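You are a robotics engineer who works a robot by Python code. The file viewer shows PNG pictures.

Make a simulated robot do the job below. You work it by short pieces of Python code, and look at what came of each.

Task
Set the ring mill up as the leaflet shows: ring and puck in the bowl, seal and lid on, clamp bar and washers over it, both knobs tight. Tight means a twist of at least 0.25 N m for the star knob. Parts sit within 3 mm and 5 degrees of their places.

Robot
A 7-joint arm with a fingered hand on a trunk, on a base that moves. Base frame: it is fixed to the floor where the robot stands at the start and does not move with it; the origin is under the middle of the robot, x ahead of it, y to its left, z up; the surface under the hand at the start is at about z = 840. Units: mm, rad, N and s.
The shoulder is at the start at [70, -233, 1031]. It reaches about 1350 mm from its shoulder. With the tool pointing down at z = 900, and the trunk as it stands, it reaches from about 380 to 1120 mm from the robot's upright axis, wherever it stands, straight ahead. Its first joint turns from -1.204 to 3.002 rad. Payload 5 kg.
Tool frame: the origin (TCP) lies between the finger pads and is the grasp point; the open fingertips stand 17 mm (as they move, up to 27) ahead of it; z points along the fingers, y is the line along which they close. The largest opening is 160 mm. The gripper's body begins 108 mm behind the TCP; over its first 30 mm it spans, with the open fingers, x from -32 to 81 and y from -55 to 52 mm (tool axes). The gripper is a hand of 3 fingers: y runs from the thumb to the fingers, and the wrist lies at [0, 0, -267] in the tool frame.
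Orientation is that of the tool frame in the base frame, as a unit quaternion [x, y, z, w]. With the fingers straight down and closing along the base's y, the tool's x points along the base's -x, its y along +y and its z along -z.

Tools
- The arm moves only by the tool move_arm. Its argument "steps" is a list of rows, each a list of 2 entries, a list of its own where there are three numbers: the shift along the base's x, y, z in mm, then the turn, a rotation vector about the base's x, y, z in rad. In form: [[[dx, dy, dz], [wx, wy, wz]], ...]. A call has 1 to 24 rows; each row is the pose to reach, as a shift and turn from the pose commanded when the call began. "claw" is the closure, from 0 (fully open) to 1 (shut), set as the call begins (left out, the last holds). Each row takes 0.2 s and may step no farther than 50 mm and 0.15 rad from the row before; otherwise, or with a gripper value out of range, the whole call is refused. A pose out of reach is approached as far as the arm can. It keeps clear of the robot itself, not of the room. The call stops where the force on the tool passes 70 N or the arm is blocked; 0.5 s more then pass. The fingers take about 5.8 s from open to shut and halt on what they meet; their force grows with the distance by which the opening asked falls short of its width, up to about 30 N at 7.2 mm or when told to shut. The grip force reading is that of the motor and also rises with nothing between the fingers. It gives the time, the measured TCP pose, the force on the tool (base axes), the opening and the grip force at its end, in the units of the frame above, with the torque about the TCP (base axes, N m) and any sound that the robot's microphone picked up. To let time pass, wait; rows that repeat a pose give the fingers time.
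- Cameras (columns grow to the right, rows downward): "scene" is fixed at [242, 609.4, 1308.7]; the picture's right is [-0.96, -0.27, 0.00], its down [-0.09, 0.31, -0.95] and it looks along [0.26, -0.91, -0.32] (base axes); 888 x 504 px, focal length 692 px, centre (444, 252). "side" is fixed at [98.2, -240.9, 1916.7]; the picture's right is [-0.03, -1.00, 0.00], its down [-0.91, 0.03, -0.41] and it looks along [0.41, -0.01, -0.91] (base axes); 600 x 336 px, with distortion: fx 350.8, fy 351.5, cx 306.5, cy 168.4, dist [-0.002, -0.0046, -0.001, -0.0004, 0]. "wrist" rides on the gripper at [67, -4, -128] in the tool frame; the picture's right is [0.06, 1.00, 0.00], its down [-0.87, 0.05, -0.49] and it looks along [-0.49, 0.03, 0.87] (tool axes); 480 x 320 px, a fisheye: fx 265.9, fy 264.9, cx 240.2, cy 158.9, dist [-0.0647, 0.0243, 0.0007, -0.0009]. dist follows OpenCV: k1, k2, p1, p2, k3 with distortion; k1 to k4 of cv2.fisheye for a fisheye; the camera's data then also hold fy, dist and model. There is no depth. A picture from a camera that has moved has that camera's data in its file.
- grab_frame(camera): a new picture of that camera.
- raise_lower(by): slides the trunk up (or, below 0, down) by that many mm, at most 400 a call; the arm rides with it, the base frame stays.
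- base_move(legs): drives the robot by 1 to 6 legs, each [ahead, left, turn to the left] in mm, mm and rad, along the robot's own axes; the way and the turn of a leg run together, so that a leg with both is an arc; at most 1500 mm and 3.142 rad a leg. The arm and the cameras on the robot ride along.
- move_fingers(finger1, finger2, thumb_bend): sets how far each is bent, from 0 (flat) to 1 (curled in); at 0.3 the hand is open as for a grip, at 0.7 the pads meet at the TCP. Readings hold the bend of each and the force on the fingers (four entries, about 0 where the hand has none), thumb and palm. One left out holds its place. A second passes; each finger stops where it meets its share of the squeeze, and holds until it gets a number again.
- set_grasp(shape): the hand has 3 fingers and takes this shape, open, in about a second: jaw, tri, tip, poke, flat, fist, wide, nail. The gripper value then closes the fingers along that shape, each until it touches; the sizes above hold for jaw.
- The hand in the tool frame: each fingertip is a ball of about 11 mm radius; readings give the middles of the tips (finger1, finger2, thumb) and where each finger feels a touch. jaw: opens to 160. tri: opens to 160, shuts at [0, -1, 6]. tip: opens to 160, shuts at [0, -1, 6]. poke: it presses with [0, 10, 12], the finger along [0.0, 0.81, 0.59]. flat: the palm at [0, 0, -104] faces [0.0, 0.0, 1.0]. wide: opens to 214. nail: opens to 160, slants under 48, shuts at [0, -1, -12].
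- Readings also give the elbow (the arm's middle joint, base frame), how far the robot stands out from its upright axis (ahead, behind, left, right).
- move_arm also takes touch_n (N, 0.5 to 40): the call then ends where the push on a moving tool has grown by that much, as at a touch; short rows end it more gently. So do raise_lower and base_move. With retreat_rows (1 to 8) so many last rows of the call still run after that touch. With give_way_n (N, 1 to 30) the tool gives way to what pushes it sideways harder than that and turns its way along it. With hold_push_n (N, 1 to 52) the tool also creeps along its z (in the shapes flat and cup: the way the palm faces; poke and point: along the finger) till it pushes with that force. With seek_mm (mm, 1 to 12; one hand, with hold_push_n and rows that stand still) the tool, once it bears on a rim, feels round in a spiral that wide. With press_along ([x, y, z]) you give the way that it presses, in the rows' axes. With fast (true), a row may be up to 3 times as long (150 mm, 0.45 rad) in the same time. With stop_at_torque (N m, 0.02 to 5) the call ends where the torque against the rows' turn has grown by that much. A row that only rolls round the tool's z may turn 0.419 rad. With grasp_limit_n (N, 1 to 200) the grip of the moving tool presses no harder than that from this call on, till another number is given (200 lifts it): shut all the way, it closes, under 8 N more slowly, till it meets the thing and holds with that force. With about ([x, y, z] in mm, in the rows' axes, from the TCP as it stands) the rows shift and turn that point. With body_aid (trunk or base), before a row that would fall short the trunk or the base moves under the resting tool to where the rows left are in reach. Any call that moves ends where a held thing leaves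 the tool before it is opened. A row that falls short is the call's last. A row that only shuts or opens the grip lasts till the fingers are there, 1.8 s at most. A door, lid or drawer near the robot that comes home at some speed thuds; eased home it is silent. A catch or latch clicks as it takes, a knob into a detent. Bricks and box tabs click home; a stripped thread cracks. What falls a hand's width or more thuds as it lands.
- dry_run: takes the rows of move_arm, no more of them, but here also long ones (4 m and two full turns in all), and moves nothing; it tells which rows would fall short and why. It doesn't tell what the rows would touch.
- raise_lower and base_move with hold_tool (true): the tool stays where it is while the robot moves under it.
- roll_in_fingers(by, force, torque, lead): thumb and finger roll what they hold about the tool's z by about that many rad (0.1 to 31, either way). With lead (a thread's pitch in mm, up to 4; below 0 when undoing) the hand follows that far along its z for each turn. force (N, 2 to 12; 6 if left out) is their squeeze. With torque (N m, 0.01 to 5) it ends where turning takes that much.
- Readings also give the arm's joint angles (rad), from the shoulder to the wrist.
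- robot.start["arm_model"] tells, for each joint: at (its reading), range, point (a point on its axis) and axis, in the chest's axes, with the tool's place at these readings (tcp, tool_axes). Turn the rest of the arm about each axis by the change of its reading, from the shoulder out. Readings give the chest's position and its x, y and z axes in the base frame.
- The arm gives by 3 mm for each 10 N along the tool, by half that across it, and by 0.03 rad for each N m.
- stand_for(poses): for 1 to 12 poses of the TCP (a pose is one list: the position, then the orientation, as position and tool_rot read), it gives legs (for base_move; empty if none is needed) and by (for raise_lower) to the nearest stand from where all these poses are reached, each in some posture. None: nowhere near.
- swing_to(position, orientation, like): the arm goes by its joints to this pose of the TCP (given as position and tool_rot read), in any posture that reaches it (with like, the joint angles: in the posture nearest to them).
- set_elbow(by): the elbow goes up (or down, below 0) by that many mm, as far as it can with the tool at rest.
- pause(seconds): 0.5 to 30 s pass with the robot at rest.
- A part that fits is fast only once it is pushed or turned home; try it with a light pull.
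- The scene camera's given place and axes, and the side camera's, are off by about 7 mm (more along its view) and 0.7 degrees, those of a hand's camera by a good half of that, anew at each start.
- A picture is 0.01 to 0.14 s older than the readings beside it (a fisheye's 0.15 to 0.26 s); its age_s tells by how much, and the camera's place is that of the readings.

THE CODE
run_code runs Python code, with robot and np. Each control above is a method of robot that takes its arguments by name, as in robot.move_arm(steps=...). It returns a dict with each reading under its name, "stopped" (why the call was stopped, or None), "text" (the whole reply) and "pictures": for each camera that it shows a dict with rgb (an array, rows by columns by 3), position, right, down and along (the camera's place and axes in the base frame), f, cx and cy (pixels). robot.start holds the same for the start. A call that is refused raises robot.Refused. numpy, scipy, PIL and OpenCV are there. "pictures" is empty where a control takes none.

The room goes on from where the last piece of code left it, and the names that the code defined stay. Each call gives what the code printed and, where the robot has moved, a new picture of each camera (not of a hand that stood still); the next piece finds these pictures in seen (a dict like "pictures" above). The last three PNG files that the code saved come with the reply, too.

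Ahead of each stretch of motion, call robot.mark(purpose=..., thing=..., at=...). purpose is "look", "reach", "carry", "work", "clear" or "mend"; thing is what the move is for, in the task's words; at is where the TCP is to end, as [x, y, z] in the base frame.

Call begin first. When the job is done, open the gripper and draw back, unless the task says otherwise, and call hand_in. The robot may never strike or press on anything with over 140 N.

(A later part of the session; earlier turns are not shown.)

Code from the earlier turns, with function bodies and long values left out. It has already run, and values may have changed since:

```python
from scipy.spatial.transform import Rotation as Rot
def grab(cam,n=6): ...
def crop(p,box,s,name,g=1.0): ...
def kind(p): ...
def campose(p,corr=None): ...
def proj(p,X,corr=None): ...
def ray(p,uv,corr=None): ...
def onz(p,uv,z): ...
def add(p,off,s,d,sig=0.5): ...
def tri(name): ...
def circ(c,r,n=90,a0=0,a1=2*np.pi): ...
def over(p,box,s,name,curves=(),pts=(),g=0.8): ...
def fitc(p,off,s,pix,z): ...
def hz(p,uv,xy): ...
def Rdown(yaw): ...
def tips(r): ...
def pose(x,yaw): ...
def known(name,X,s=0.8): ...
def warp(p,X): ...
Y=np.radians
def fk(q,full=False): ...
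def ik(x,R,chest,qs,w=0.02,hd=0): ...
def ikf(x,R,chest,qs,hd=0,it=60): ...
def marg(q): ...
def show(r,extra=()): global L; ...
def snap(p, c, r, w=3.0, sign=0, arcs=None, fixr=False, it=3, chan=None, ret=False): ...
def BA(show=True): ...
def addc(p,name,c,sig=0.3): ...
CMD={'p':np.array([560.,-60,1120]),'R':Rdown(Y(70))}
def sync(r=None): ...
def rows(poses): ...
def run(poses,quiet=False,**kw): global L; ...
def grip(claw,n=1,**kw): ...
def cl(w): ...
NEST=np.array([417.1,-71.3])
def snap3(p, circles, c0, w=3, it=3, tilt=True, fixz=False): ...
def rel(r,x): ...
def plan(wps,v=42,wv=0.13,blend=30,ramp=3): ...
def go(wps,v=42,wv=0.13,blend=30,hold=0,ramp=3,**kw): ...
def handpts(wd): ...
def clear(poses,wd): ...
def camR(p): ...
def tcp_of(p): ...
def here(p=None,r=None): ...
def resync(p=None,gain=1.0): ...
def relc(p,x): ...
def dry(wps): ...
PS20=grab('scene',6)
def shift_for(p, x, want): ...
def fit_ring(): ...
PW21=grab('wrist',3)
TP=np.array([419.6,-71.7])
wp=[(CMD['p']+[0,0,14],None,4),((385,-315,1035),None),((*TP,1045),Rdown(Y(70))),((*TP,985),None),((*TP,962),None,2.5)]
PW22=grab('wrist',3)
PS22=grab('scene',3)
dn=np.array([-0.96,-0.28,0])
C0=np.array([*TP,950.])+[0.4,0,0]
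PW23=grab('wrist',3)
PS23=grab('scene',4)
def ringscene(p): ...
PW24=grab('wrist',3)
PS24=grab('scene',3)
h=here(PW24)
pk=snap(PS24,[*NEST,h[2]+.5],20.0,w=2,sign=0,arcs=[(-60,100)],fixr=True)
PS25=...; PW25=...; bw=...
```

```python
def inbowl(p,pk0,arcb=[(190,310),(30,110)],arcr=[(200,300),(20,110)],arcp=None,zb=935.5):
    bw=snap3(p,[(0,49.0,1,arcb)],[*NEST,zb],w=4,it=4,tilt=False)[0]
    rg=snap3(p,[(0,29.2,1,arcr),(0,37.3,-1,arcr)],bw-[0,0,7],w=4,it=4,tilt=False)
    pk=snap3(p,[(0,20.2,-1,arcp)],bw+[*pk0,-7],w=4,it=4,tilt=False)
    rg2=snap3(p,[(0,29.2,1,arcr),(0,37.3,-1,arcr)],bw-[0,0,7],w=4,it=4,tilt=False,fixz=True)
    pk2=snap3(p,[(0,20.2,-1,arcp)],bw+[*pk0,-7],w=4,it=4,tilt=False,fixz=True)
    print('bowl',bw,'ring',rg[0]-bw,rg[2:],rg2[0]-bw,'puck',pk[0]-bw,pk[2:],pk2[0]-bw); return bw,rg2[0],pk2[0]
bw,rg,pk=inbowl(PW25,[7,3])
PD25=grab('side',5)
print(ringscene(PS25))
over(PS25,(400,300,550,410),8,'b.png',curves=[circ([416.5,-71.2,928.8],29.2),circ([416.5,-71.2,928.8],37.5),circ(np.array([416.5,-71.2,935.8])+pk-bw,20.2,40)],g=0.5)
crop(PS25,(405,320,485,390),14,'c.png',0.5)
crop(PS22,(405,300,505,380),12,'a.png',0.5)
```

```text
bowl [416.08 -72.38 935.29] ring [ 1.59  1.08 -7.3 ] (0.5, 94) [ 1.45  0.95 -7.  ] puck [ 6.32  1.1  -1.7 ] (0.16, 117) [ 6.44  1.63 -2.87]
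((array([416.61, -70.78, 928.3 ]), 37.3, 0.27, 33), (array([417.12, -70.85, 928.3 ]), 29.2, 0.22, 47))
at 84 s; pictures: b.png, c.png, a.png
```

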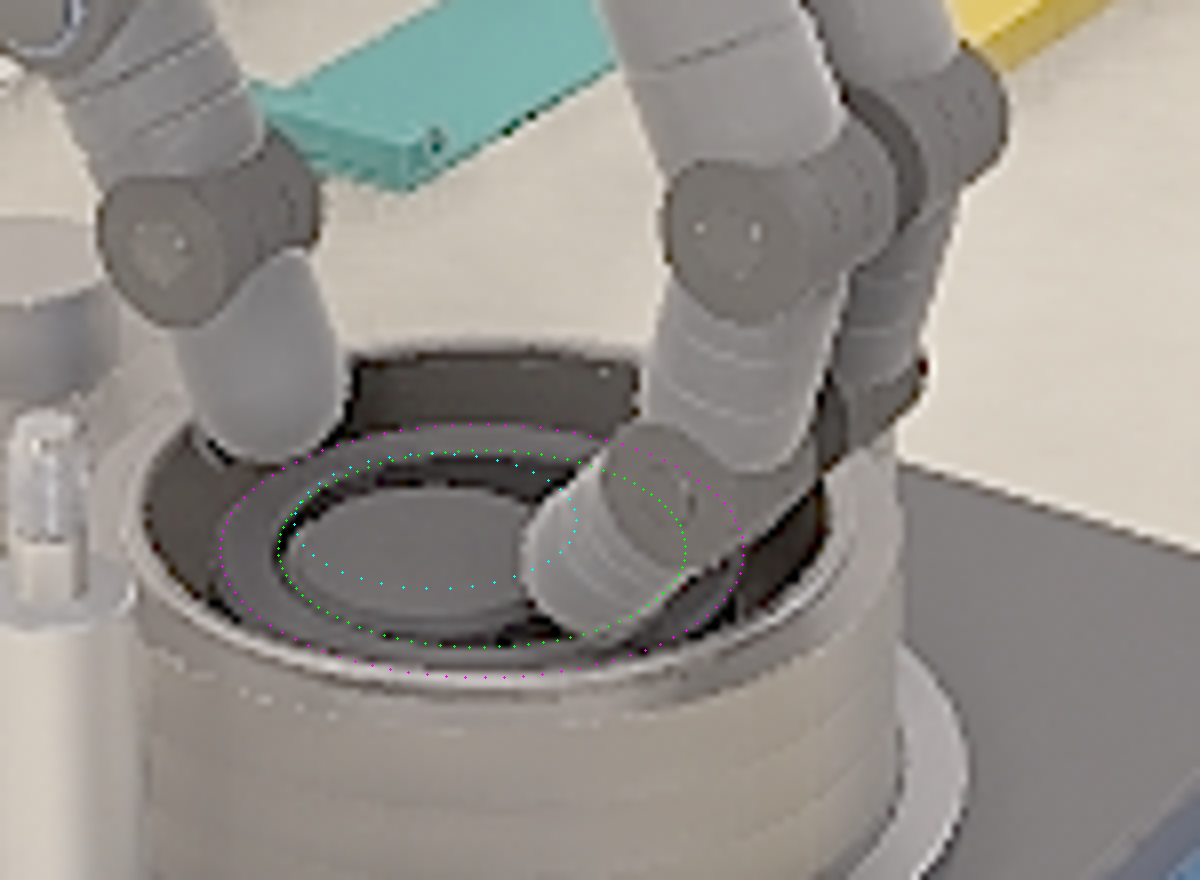

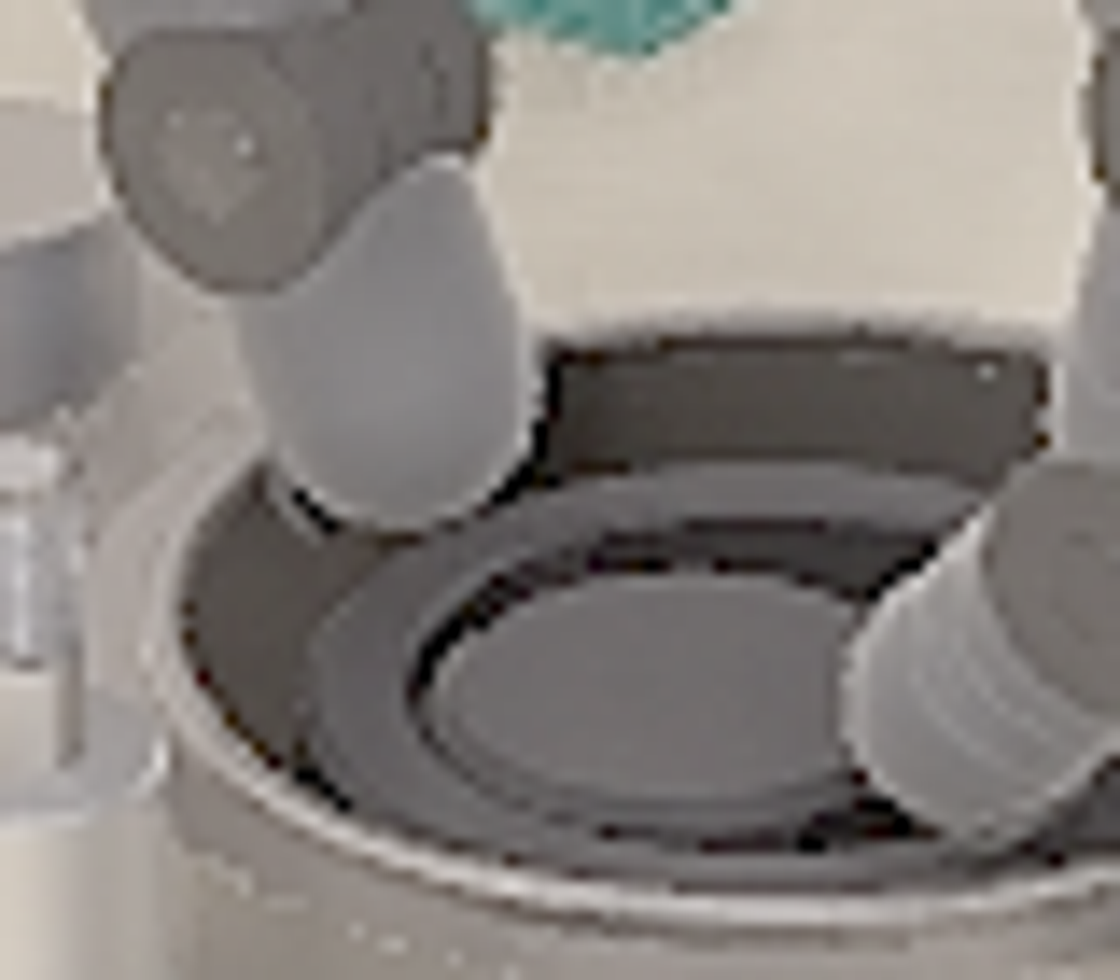

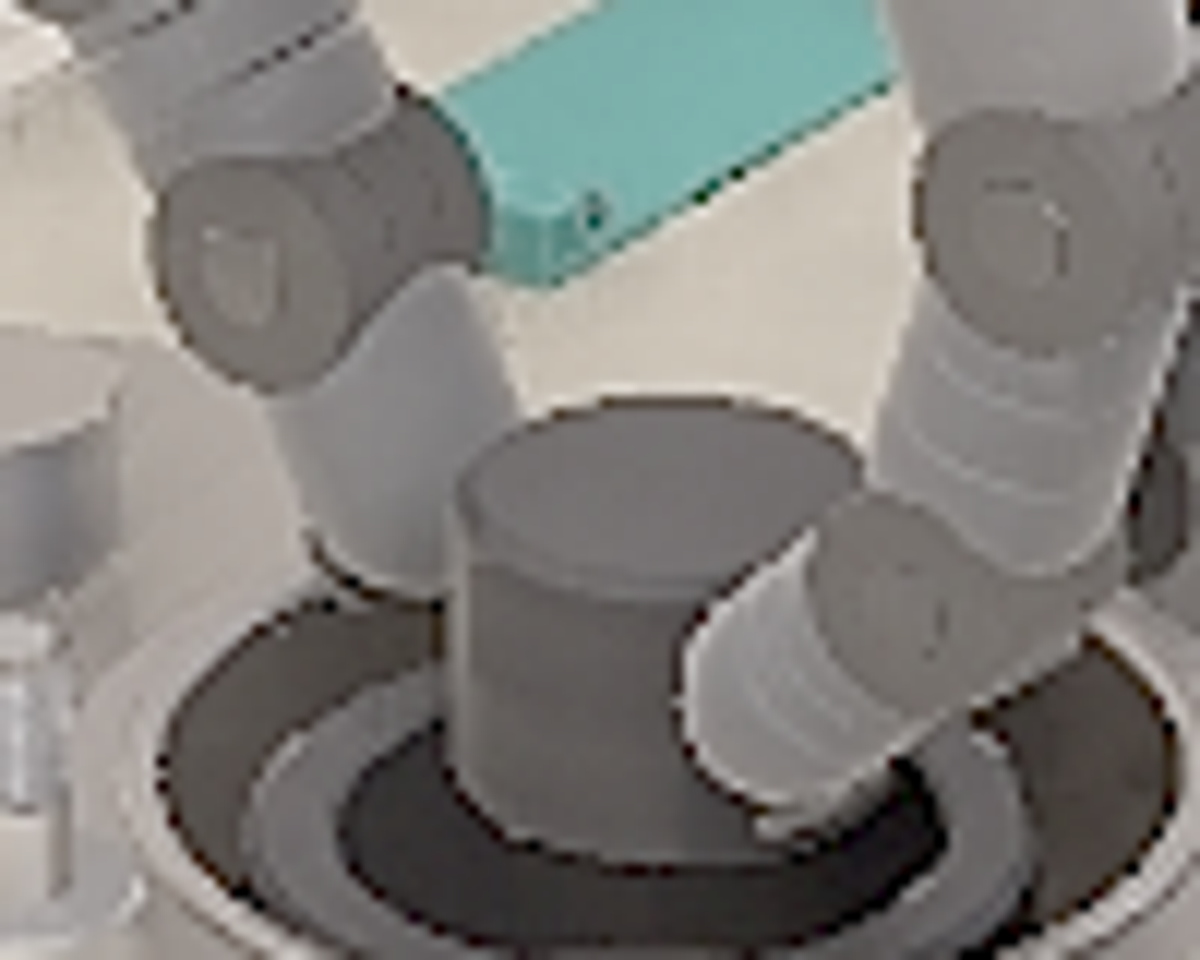

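```python
ang=np.radians(25.5); dd=np.array([np.cos(ang),np.sin(ang),0])
Rn=Rot.from_rotvec(np.cross([0,0,1],dd)*Y(15))*Rdown(Y(115.5))
BW=np.array([416.5,-71.5,0]); TB=np.array([0,-18.7,5])
ball=BW+dd*29.3+[0,0,928.5+13.3+4]
T0=ball-Rn.apply(TB); print(T0)
wp=[(CMD['p']+[3,2,9],None),(T0+[0,0,5],Rn),(T0,None,3)]
print(clear(plan(wp,v=20,blend=10),30)); assert dry(wp)
robot.mark(purpose='mend',thing='puck',at=T0.round().tolist())
r=go(wp,v=20,blend=10,claw=cl(14),hold=1)
PW26=grab('wrist',3); PS26=grab('scene',4); print(here(PW26)-T0, tips(r))
bw=snap(PW26,[*NEST,935.5],49,w=4,sign=1,arcs=[(240,350),(80,150)],fixr=True)[0]; print(bw)
over(PS26,(405,310,505,390),12,'b.png',pts=[tips(r)[2],BW+dd*29.3+[0,0,928.5]],g=0.5)
over(PW26,(100,20,380,280),4,'a.png',curves=[circ(bw-[0,0,7],29.2),circ(bw,49),circ(bw+[6.7,3.2,-7],20.7,40)],pts=[tips(r)[2]-[0,0,17.3]],g=0.5)
```

```text
[427.81 -66.11 955.47]
{'leaf': 269, 'wall': 388, 'post': 43}
dry: every row is in reach
stopped: None | t 86.3 pos [428.6, -66.0, 957.0] rot [0.838, -0.53, -0.069, 0.109] F [-0.1, 0.0, 0.9] M [-0.03, 0.03, -0.02] w 13.2 g 0.1
   q [1.787, 0.405, -2.096, 1.972, -1.22, 0.241, -0.513] tips [[15.0, 16.9, 5.4], [-14.6, 16.8, 5.9], [0.0, -19.1, 4.3]] ff [0.1, 0.0, 0.0, 0.1, 0.0, 0.1] bend [0.67, 0.67, 0.67]
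    joints allow a turn about the tool's z of : [3.491, -2.618]
[ 0.75 -0.79  1.89] [[419.02 -87.15 956.1 ]
 [406.31 -60.42 955.6 ]
 [444.29 -58.56 947.96]]
[416.64 -72.41 935.5 ]
at 86 s; pictures: scene, wrist, side, b.png, a.png
```

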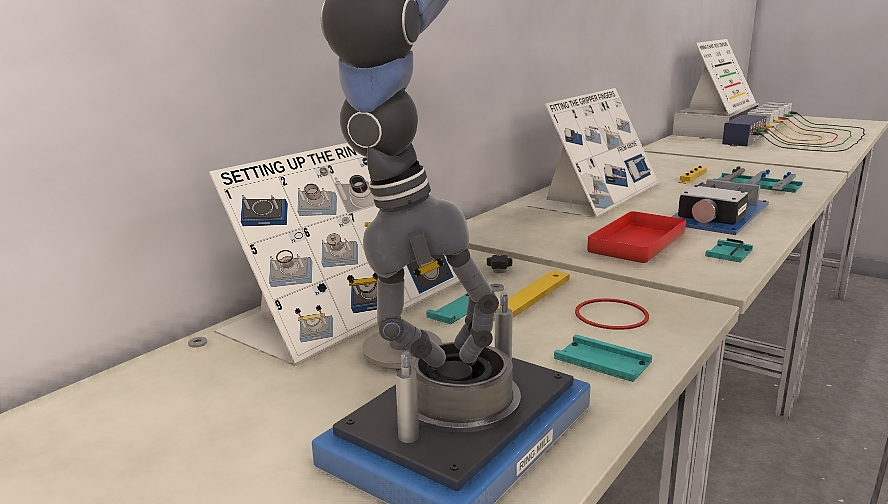

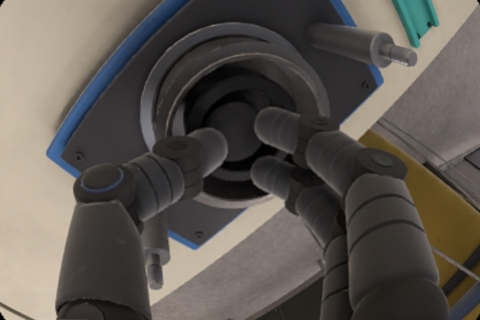

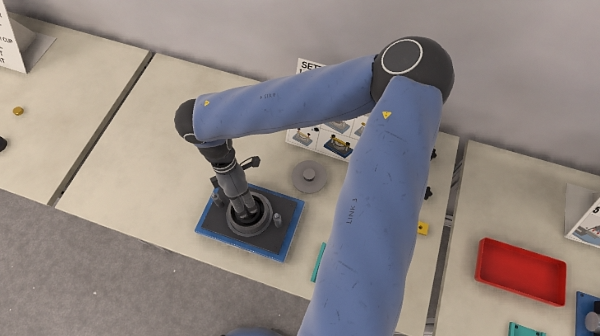

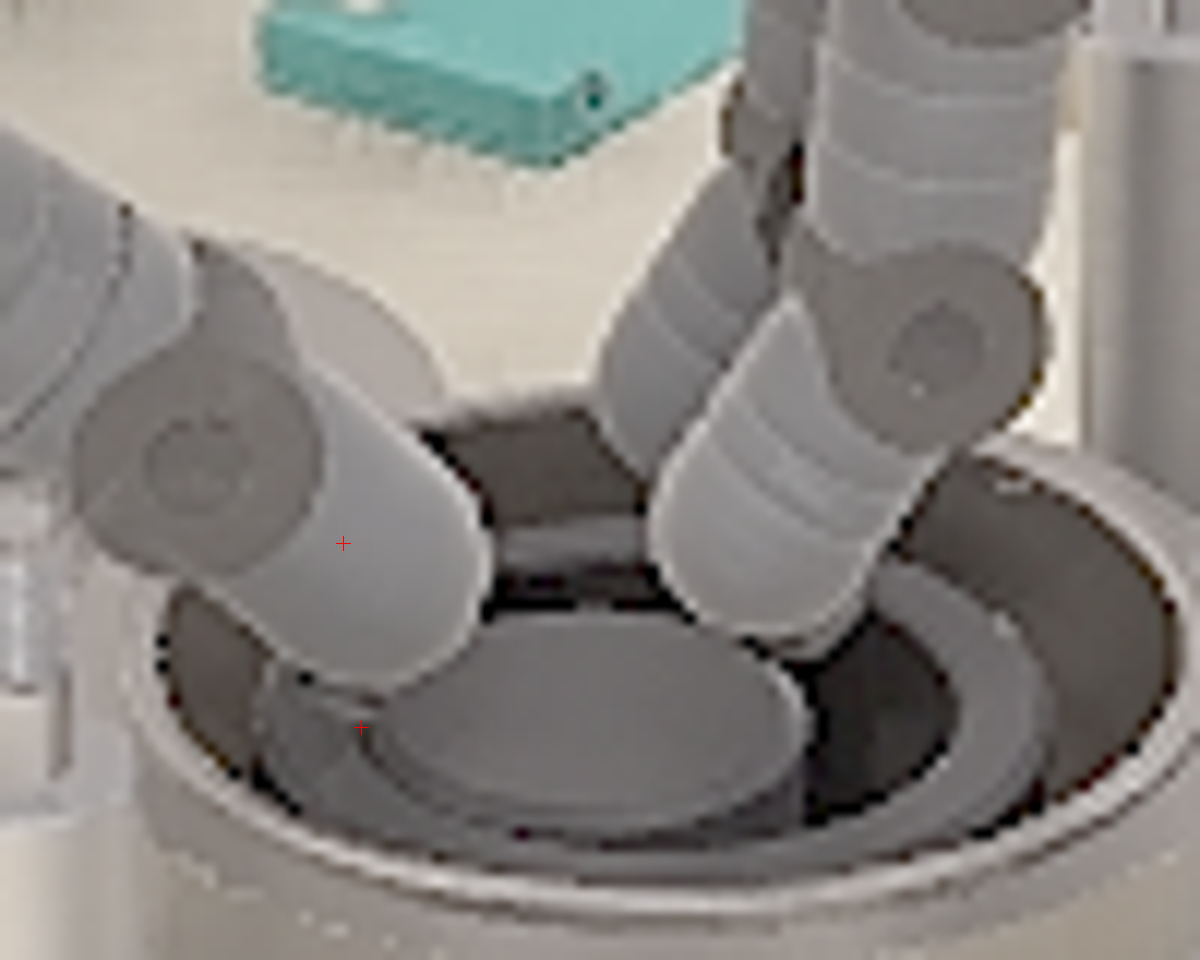

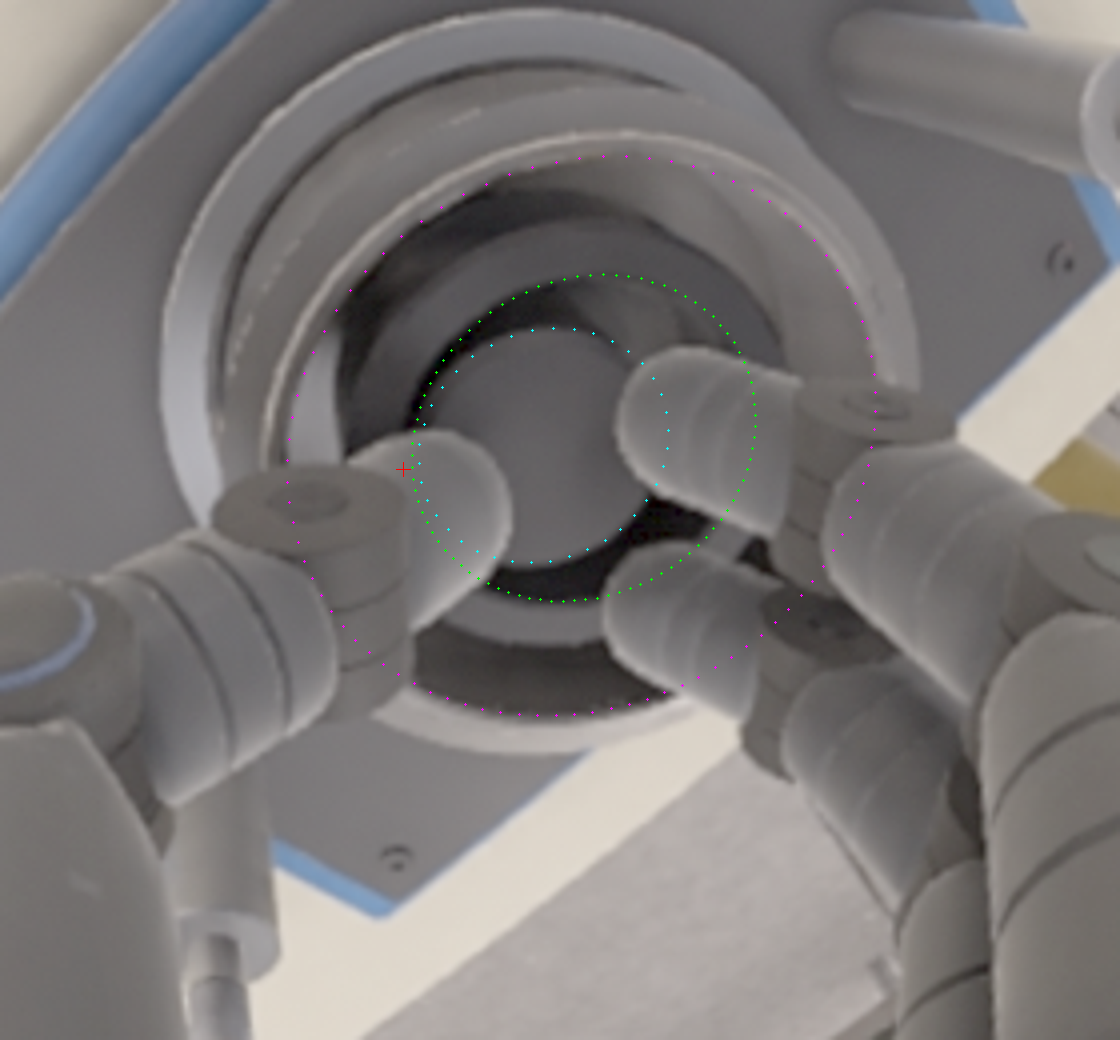

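```python
def line(d,step):
    d=np.array(d,float); n=int(np.ceil(np.linalg.norm(d)/step)); return [(CMD['p']+d*(i+1)/n,CMD['R']) for i in range(n)]
def touch(d,step,n,**kw):
    p0=CMD['p'].copy(); m0=np.array(L['position']); d=np.array(d,float); u=d/np.linalg.norm(d)
    r=run(line(d,step),touch_n=n,**kw)
    if r['stopped']: CMD['p']=p0+u*((np.array(r['position'])-p0)@u)
    return r
r=touch([0.5,0.25,-10],1.0,3.0)
PS27=grab('scene',4)
over(PS27,(405,310,505,390),12,'b.png',pts=[BW+dd*29.3+[0,0,928.5]],g=0.5)
```

```text
stopped: stopped in row 8: the force on the tool changed by as much as was asked; the commanded pose now lies on the row's line, as far along as the tool got | t 88.4 pos [428.3, -67.1, 951.0] rot [0.838, -0.531, -0.07, 0.109] F [-1.0, 1.0, 0.3] M [-0.03, 0.0, -0.01] w 14.0 g 0.1
   q [1.782, 0.405, -2.1, 1.969, -1.218, 0.234, -0.515] tips [[15.0, 16.9, 5.4], [-14.6, 16.8, 5.9], [0.0, -19.1, 4.3]] ff [0.0, 0.1, 0.0, 0.0, 1.1, 0.0] bend [0.67, 0.67, 0.66]
    touch : [None, None, [5.5, -22.0, 17.0]]
    joints allow a turn about the tool's z of : [3.491, -2.618]
    stopped in row 8 : the force on the tool changed by as much as was asked; the commanded pose now lies on the row's line, as far along as the tool got
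at 88 s; pictures: scene, wrist, side, b.png
```

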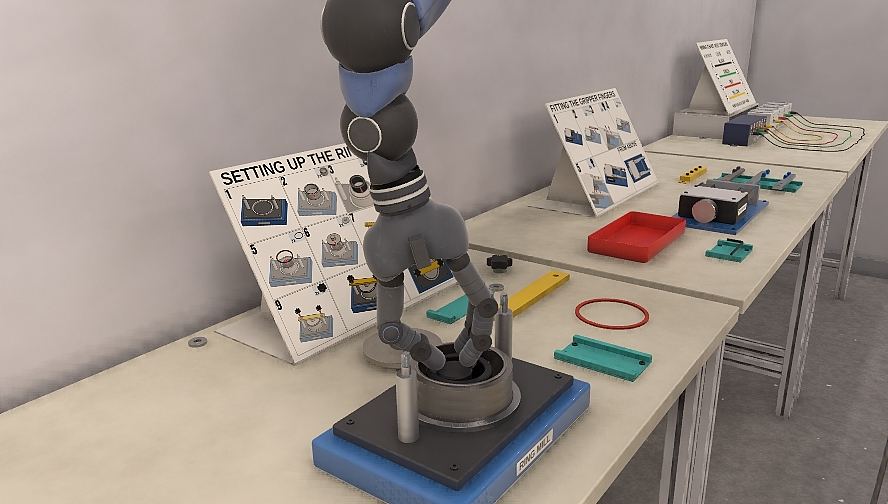

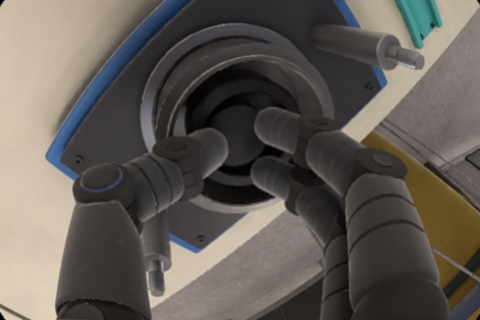

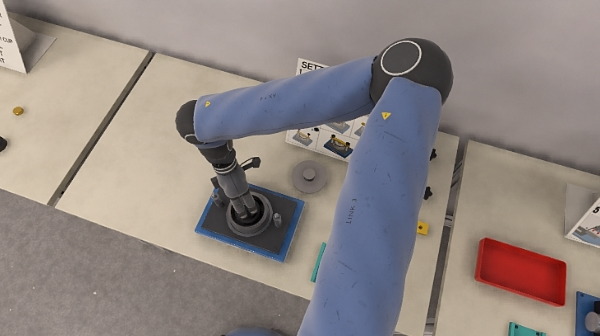

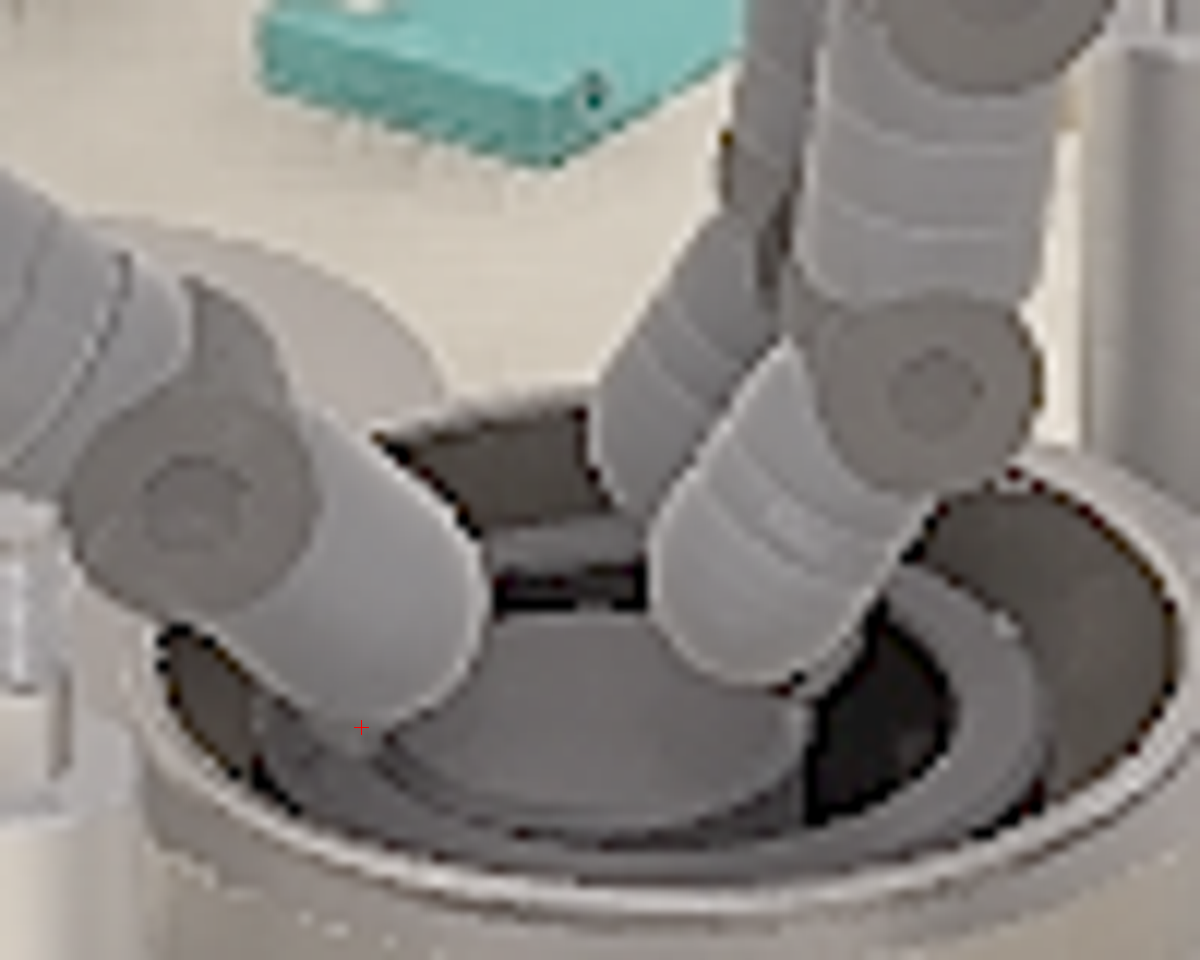

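```python
p0=CMD['p'].copy()
ps=[(p0-dd*a-[0,0,b],CMD['R']) for a,b in [(0.5,0.8),(1.3,1.6),(2.3,2.2),(3.5,2.4),(5,2.4),(6.5,2.4),(7.8,2.4),(8.8,2.4),(8.8,2.4)]]
r=run(ps)
PW28=grab('wrist',3); PS28=grab('scene',4)
bw=snap(PW28,[*NEST,935.5],49,w=4,sign=1,arcs=[(240,350),(80,150)],fixr=True)[0]; print(bw)
over(PS28,(405,310,505,390),12,'b.png',curves=[circ([416.5,-71.2,928.8],29.2),circ([416.5,-71.2,928.8],20.2)],g=0.5)
over(PW28,(100,20,380,280),4,'a.png',curves=[circ(bw-[0,0,7],29.2),circ(bw,49),circ(bw+[0,0,-7],20.7,40)],g=0.5)
```

```text
stopped: None | t 90.2 pos [420.8, -68.7, 949.8] rot [0.838, -0.531, -0.068, 0.107] F [1.9, 0.3, 1.2] M [0.05, -0.08, 0.01] w 14.0 g 0.0
   q [1.778, 0.412, -2.098, 1.99, -1.216, 0.222, -0.501] tips [[15.0, 16.9, 5.4], [-14.6, 16.8, 5.9], [0.0, -19.1, 4.3]] ff [0.0, 0.0, 0.0, 0.1, 2.8, 0.0] bend [0.67, 0.67, 0.66]
    touch : [None, None, [0.1, -20.0, 16.9]]
    joints allow a turn about the tool's z of : [3.491, -2.618]
[417.18 -73.52 935.5 ]
at 90 s; pictures: scene, wrist, side, b.png, a.png
```

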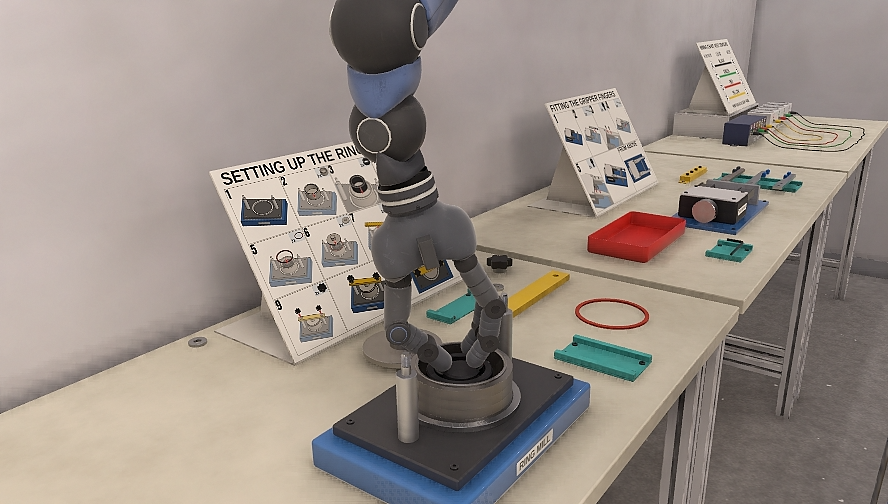

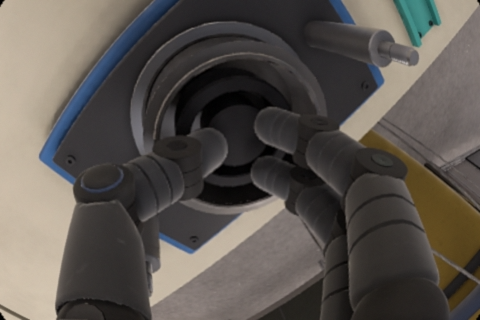

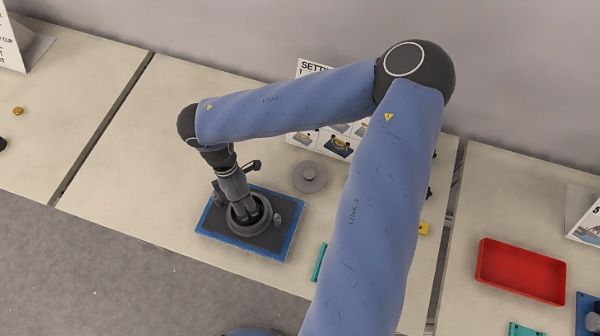

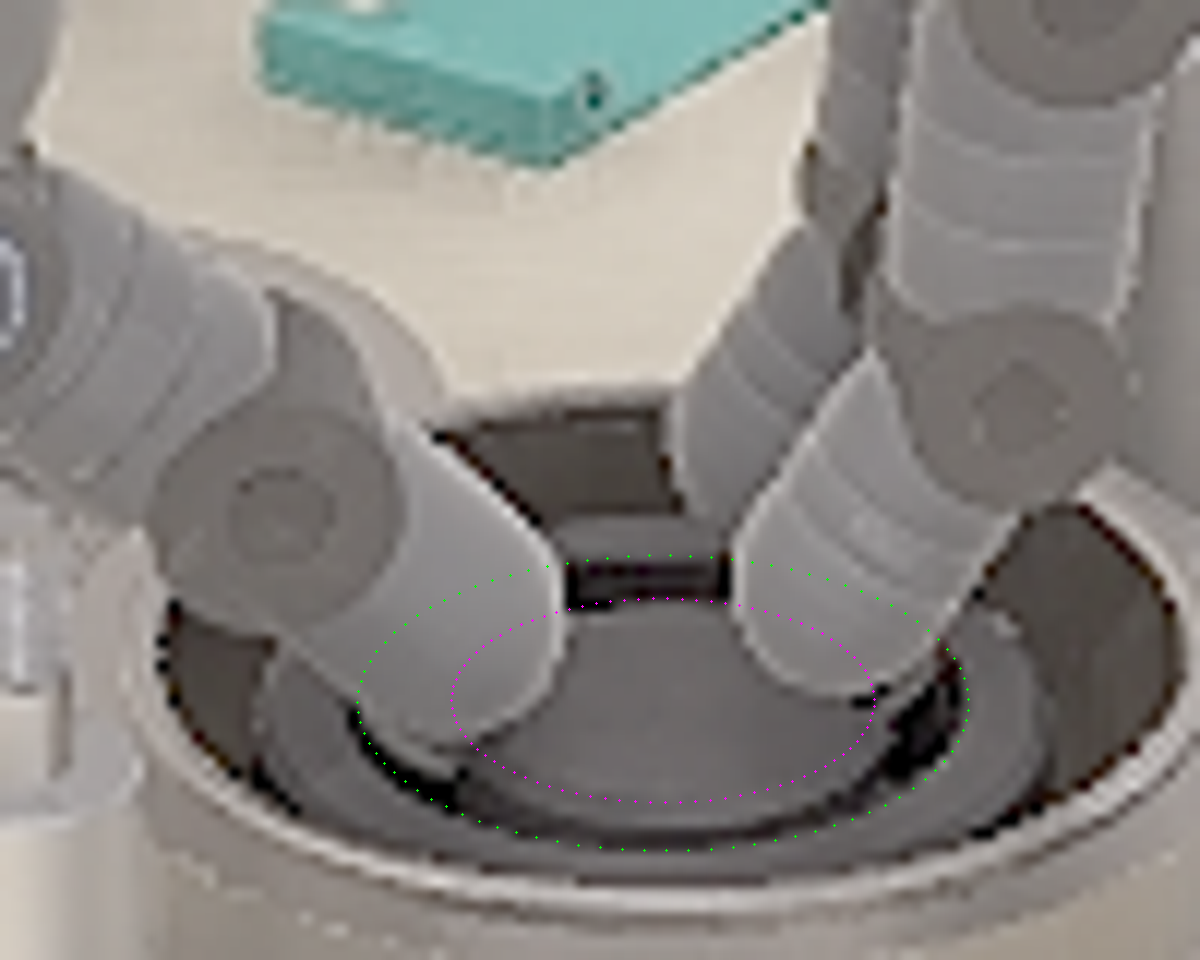

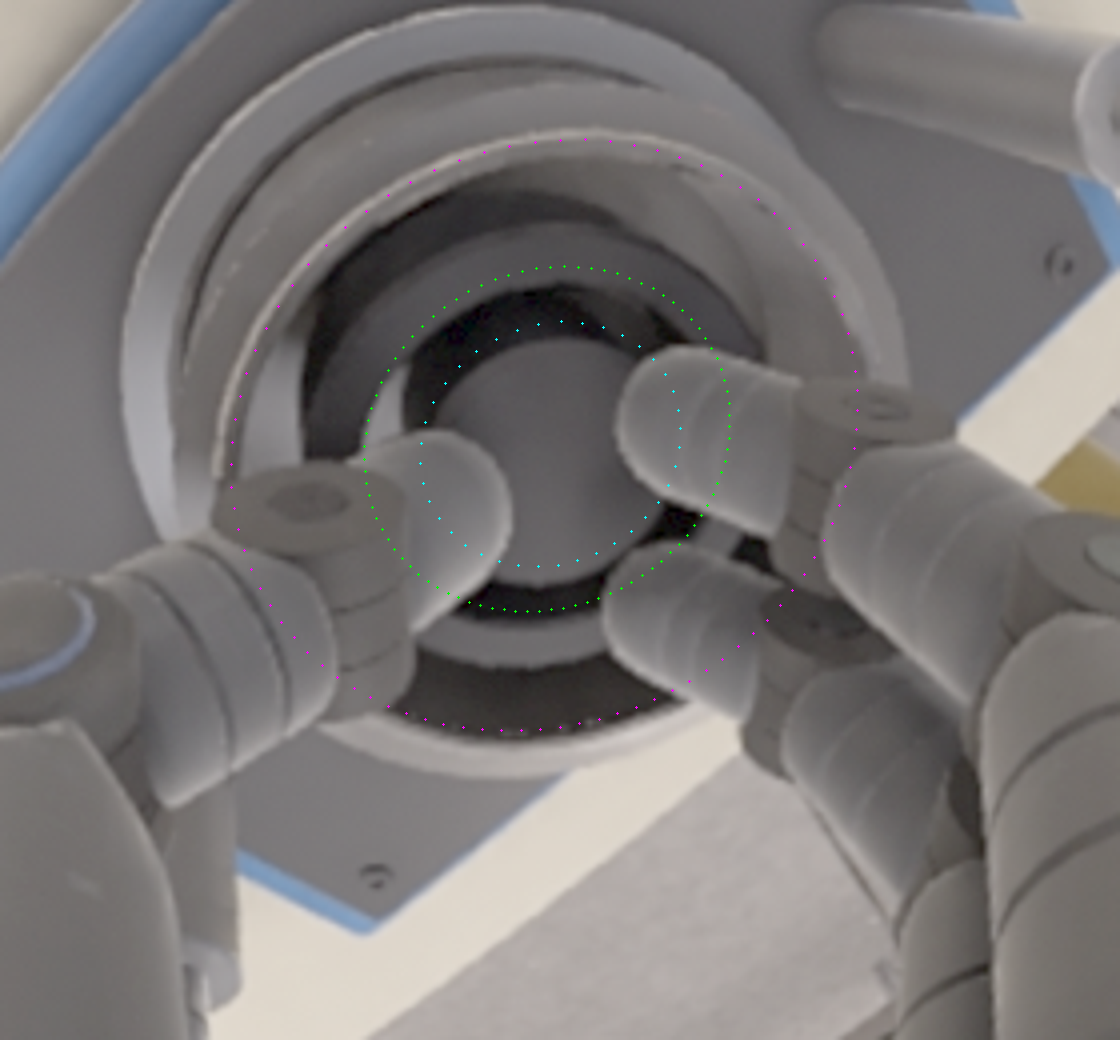

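```python
robot.mark(purpose='clear',thing='puck',at=[417,-71,1010])
r=go([(CMD['p']+dd*1.5+[0,0,12],None,4),((*NEST,1010),Rdown(Y(70)))],v=30,blend=10,claw=cl(60),hold=1)
PW29=grab('wrist',4); PS29=grab('scene',4); print(here(PW29)-CMD['p'])
bw,rg,pk=inbowl(PW29,[0,0],arcb=[(170,340),(50,100)],arcr=[(170,340),(40,110)])
over(PS29,(405,320,505,400),12,'b.png',curves=[circ([416.5,-71.2,928.3],29.2),circ([416.5,-71.2,928.3],20.2),circ([416.5,-71.2,935.6],48.7)],g=0.5)
over(PW29,(160,30,320,190),7,'a.png',curves=[circ(bw-[0,0,7],29.2),circ(bw-[0,0,7],37.3),circ(bw,49),circ(bw+[0,0,-7],20.7,40)],g=0.5)
```

```text
stopped: None | t 93.0 pos [415.6, -71.6, 1011.0] rot [-0.574, 0.819, 0.0, -0.002] F [-0.9, -0.2, 0.2] M [0.02, -0.03, -0.02] w 60.3 g 0.0
   q [1.827, 0.545, -1.986, 2.201, -1.223, 0.016, 0.387] tips [[15.3, 41.3, 5.6], [-14.9, 38.7, 5.7], [-0.1, -41.9, 4.9]] ff [0.0, 0.0, 0.1, 0.0, 0.0, 0.0] bend [0.55, 0.55, 0.55]
    joints allow a turn about the tool's z of : [2.618, -3.316]
[-0.92 -0.36  1.65]
bowl [416.68 -71.57 934.97] ring [1.51 1.15 0.61] (0.45, 45) [ 1.32  2.69 -7.  ] puck [  3.9    5.2  -14.35] (0.26, 122) [ 4.    2.5  -7.01]
at 93 s; pictures: scene, wrist, side, b.png, a.png
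```

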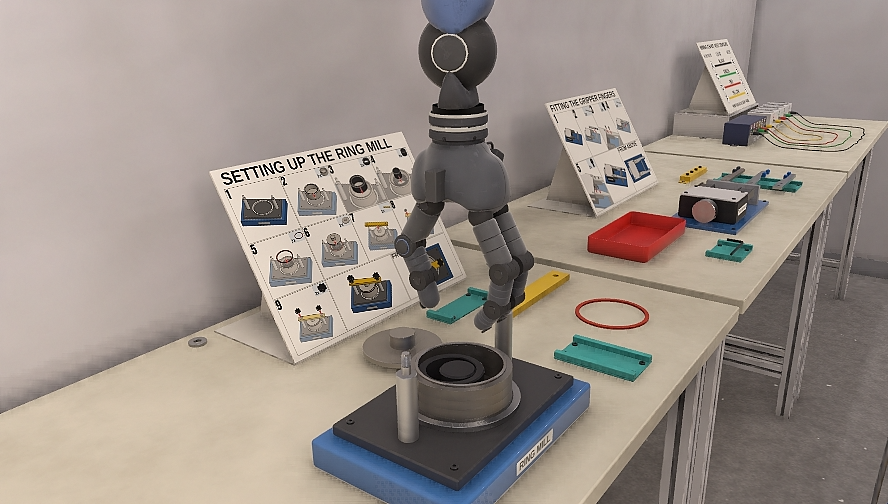

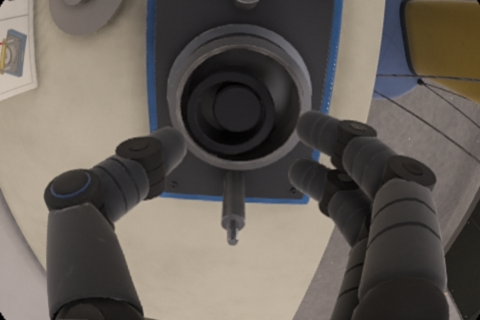

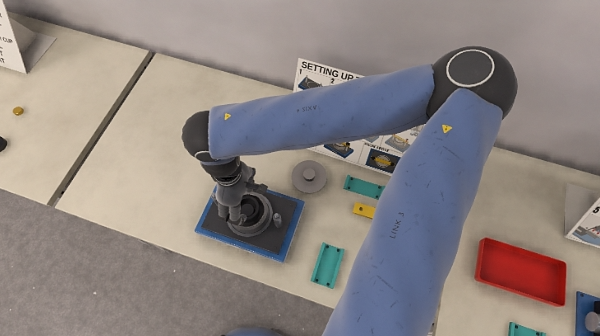

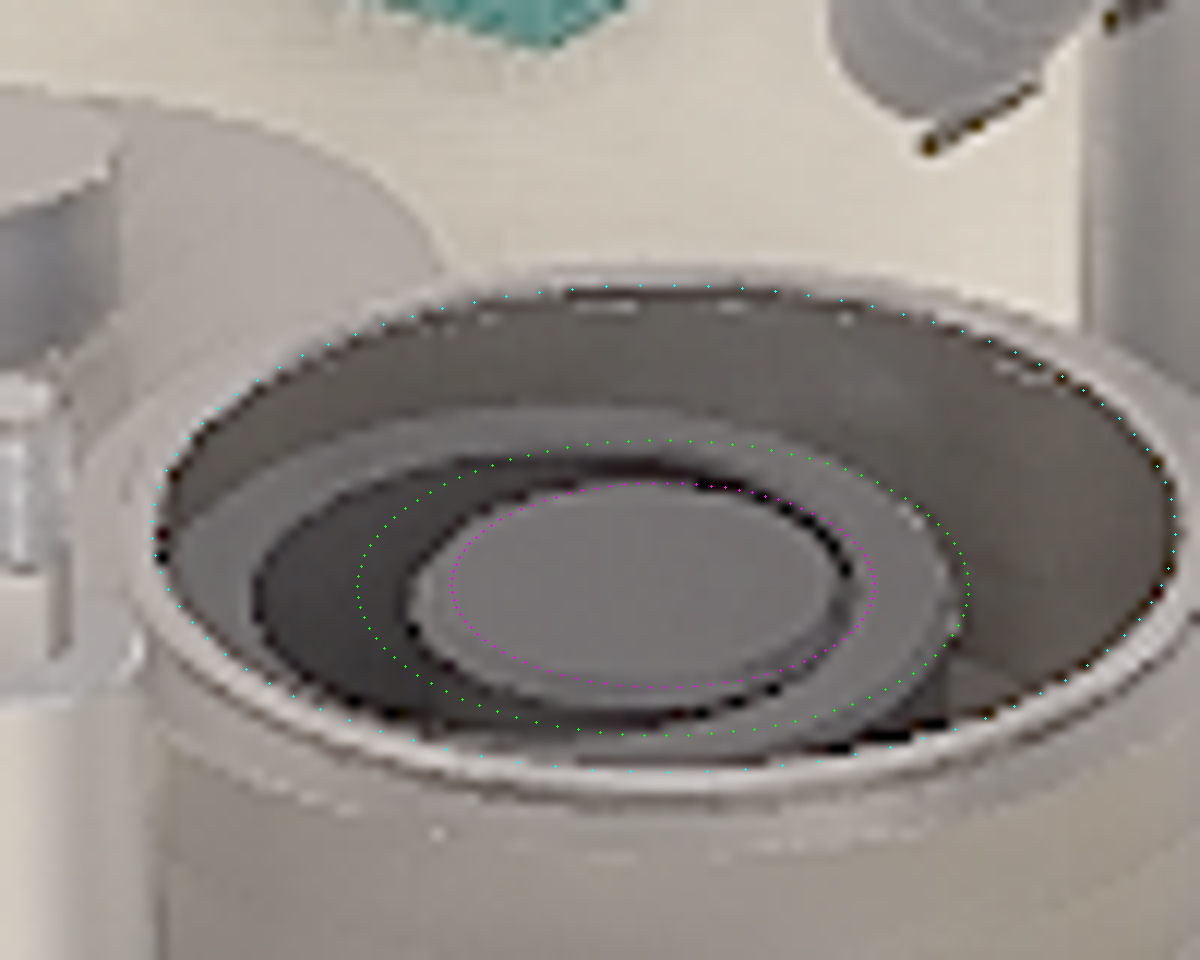

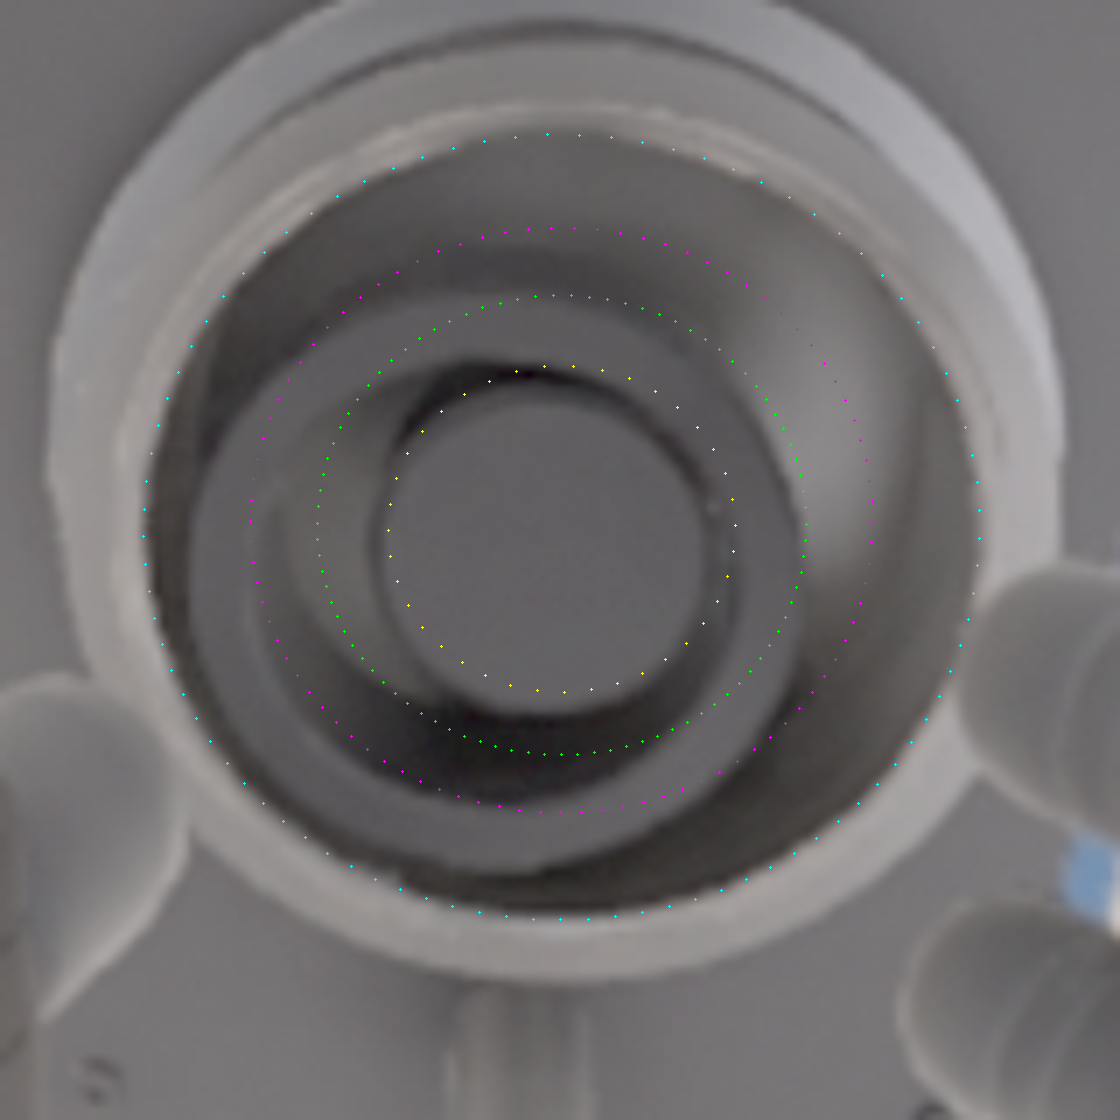

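```python
def inbowl(p,rg0,pk0,arcb,arcr,arcp=None):
    bw=snap3(p,[(0,49.0,1,arcb)],[*NEST,935.5],w=4,it=4,tilt=False)[0]
    a=snap(p,bw+[*rg0,-7],29.5,w=2.5,sign=1,arcs=arcr); b=snap(p,bw+[*rg0,-7.5],37.0,w=2.5,sign=-1,arcs=arcr)
    c=snap(p,bw+[*pk0,-7.7],20,w=2.5,sign=-1,arcs=arcp)
    print('bowl',bw,'ring in',a[0]-bw,a[1:],'out',b[0]-bw,b[1:],'puck',c[0]-bw,c[1:]); return bw,(a[0]+b[0])/2,c[0]
bw,rg,pk=inbowl(PW29,[10,5.1],[3.2,2.1],[(170,340),(50,100)],None)
e_=(rg-bw)*[1,1,0]; dd=e_/np.linalg.norm(e_); angd=np.degrees(np.arctan2(dd[1],dd[0])); print(np.linalg.norm(e_),angd)
resync(PW29,0.7)
Rn=Rot.from_rotvec(np.cross([0,0,1],dd)*Y(20))*Rdown(Y(90+angd))
NAIL=np.array([0,-25.5,16.8])   # thumb nail tip at an opening of 22
nail=BW+e_-dd*28.0+[0,0,928.7+5]
T0=nail-Rn.apply(NAIL); print(T0)
wp=[(T0+[0,0,14],Rn),(T0,None,3)]
print(clear(plan(wp,v=25,blend=10),40)); assert dry(wp)
robot.mark(purpose='mend',thing='ring',at=(T0-dd*12-[0,0,6]).round().tolist())
r=go(wp,v=25,blend=10,claw=cl(22),hold=1)
PW30=grab('wrist',3); PS30=grab('scene',4); print(here(PW30)-T0)
over(PS30,(420,310,520,390),12,'b.png',pts=[here(PW30)+Rn.apply(NAIL),nail-[0,0,5]],g=0.5)
t,R=tcp_of(PW30)
over(PW30,(100,20,380,280),4,'a.png',pts=[t+R.apply(NAIL)-[0,0,5]],curves=[circ(rg,29.2),circ(pk,20.5)],g=0.5)
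```

```text
bowl [416.68 -71.57 934.97] ring in [ 9.9   4.59 -7.  ] (29.1, 0.16, 110) out [10.23  5.2  -7.5 ] (37.3, 0.19, 114) puck [ 3.18  3.11 -7.7 ] (19.62, 0.21, 119)
11.19456850549067 25.95219451894908
resync [-0.92 -0.36  1.65]
[385.01 -86.83 958.21]
{'leaf': 295, 'wall': 401, 'post': 31}
dry: every row is in reach
stopped: None | t 95.5 pos [386.9, -85.7, 959.4] rot [0.835, -0.522, -0.093, 0.149] F [0.1, 0.2, 0.3] M [0.0, -0.04, 0.02] w 20.8 g 0.1
   q [1.784, 0.415, -2.107, 2.019, -1.255, 0.295, -0.501] tips [[14.7, 21.6, 7.6], [-15.2, 21.0, 5.4], [-0.4, -22.6, 5.1]] ff [0.0, 0.0, 0.0, 0.1, 0.0, 0.1] bend [0.65, 0.65, 0.65]
    joints allow a turn about the tool's z of : [3.491, -2.618]
[1.5  0.63 1.28]
at 96 s; pictures: scene, wrist, side, b.png, a.png
```

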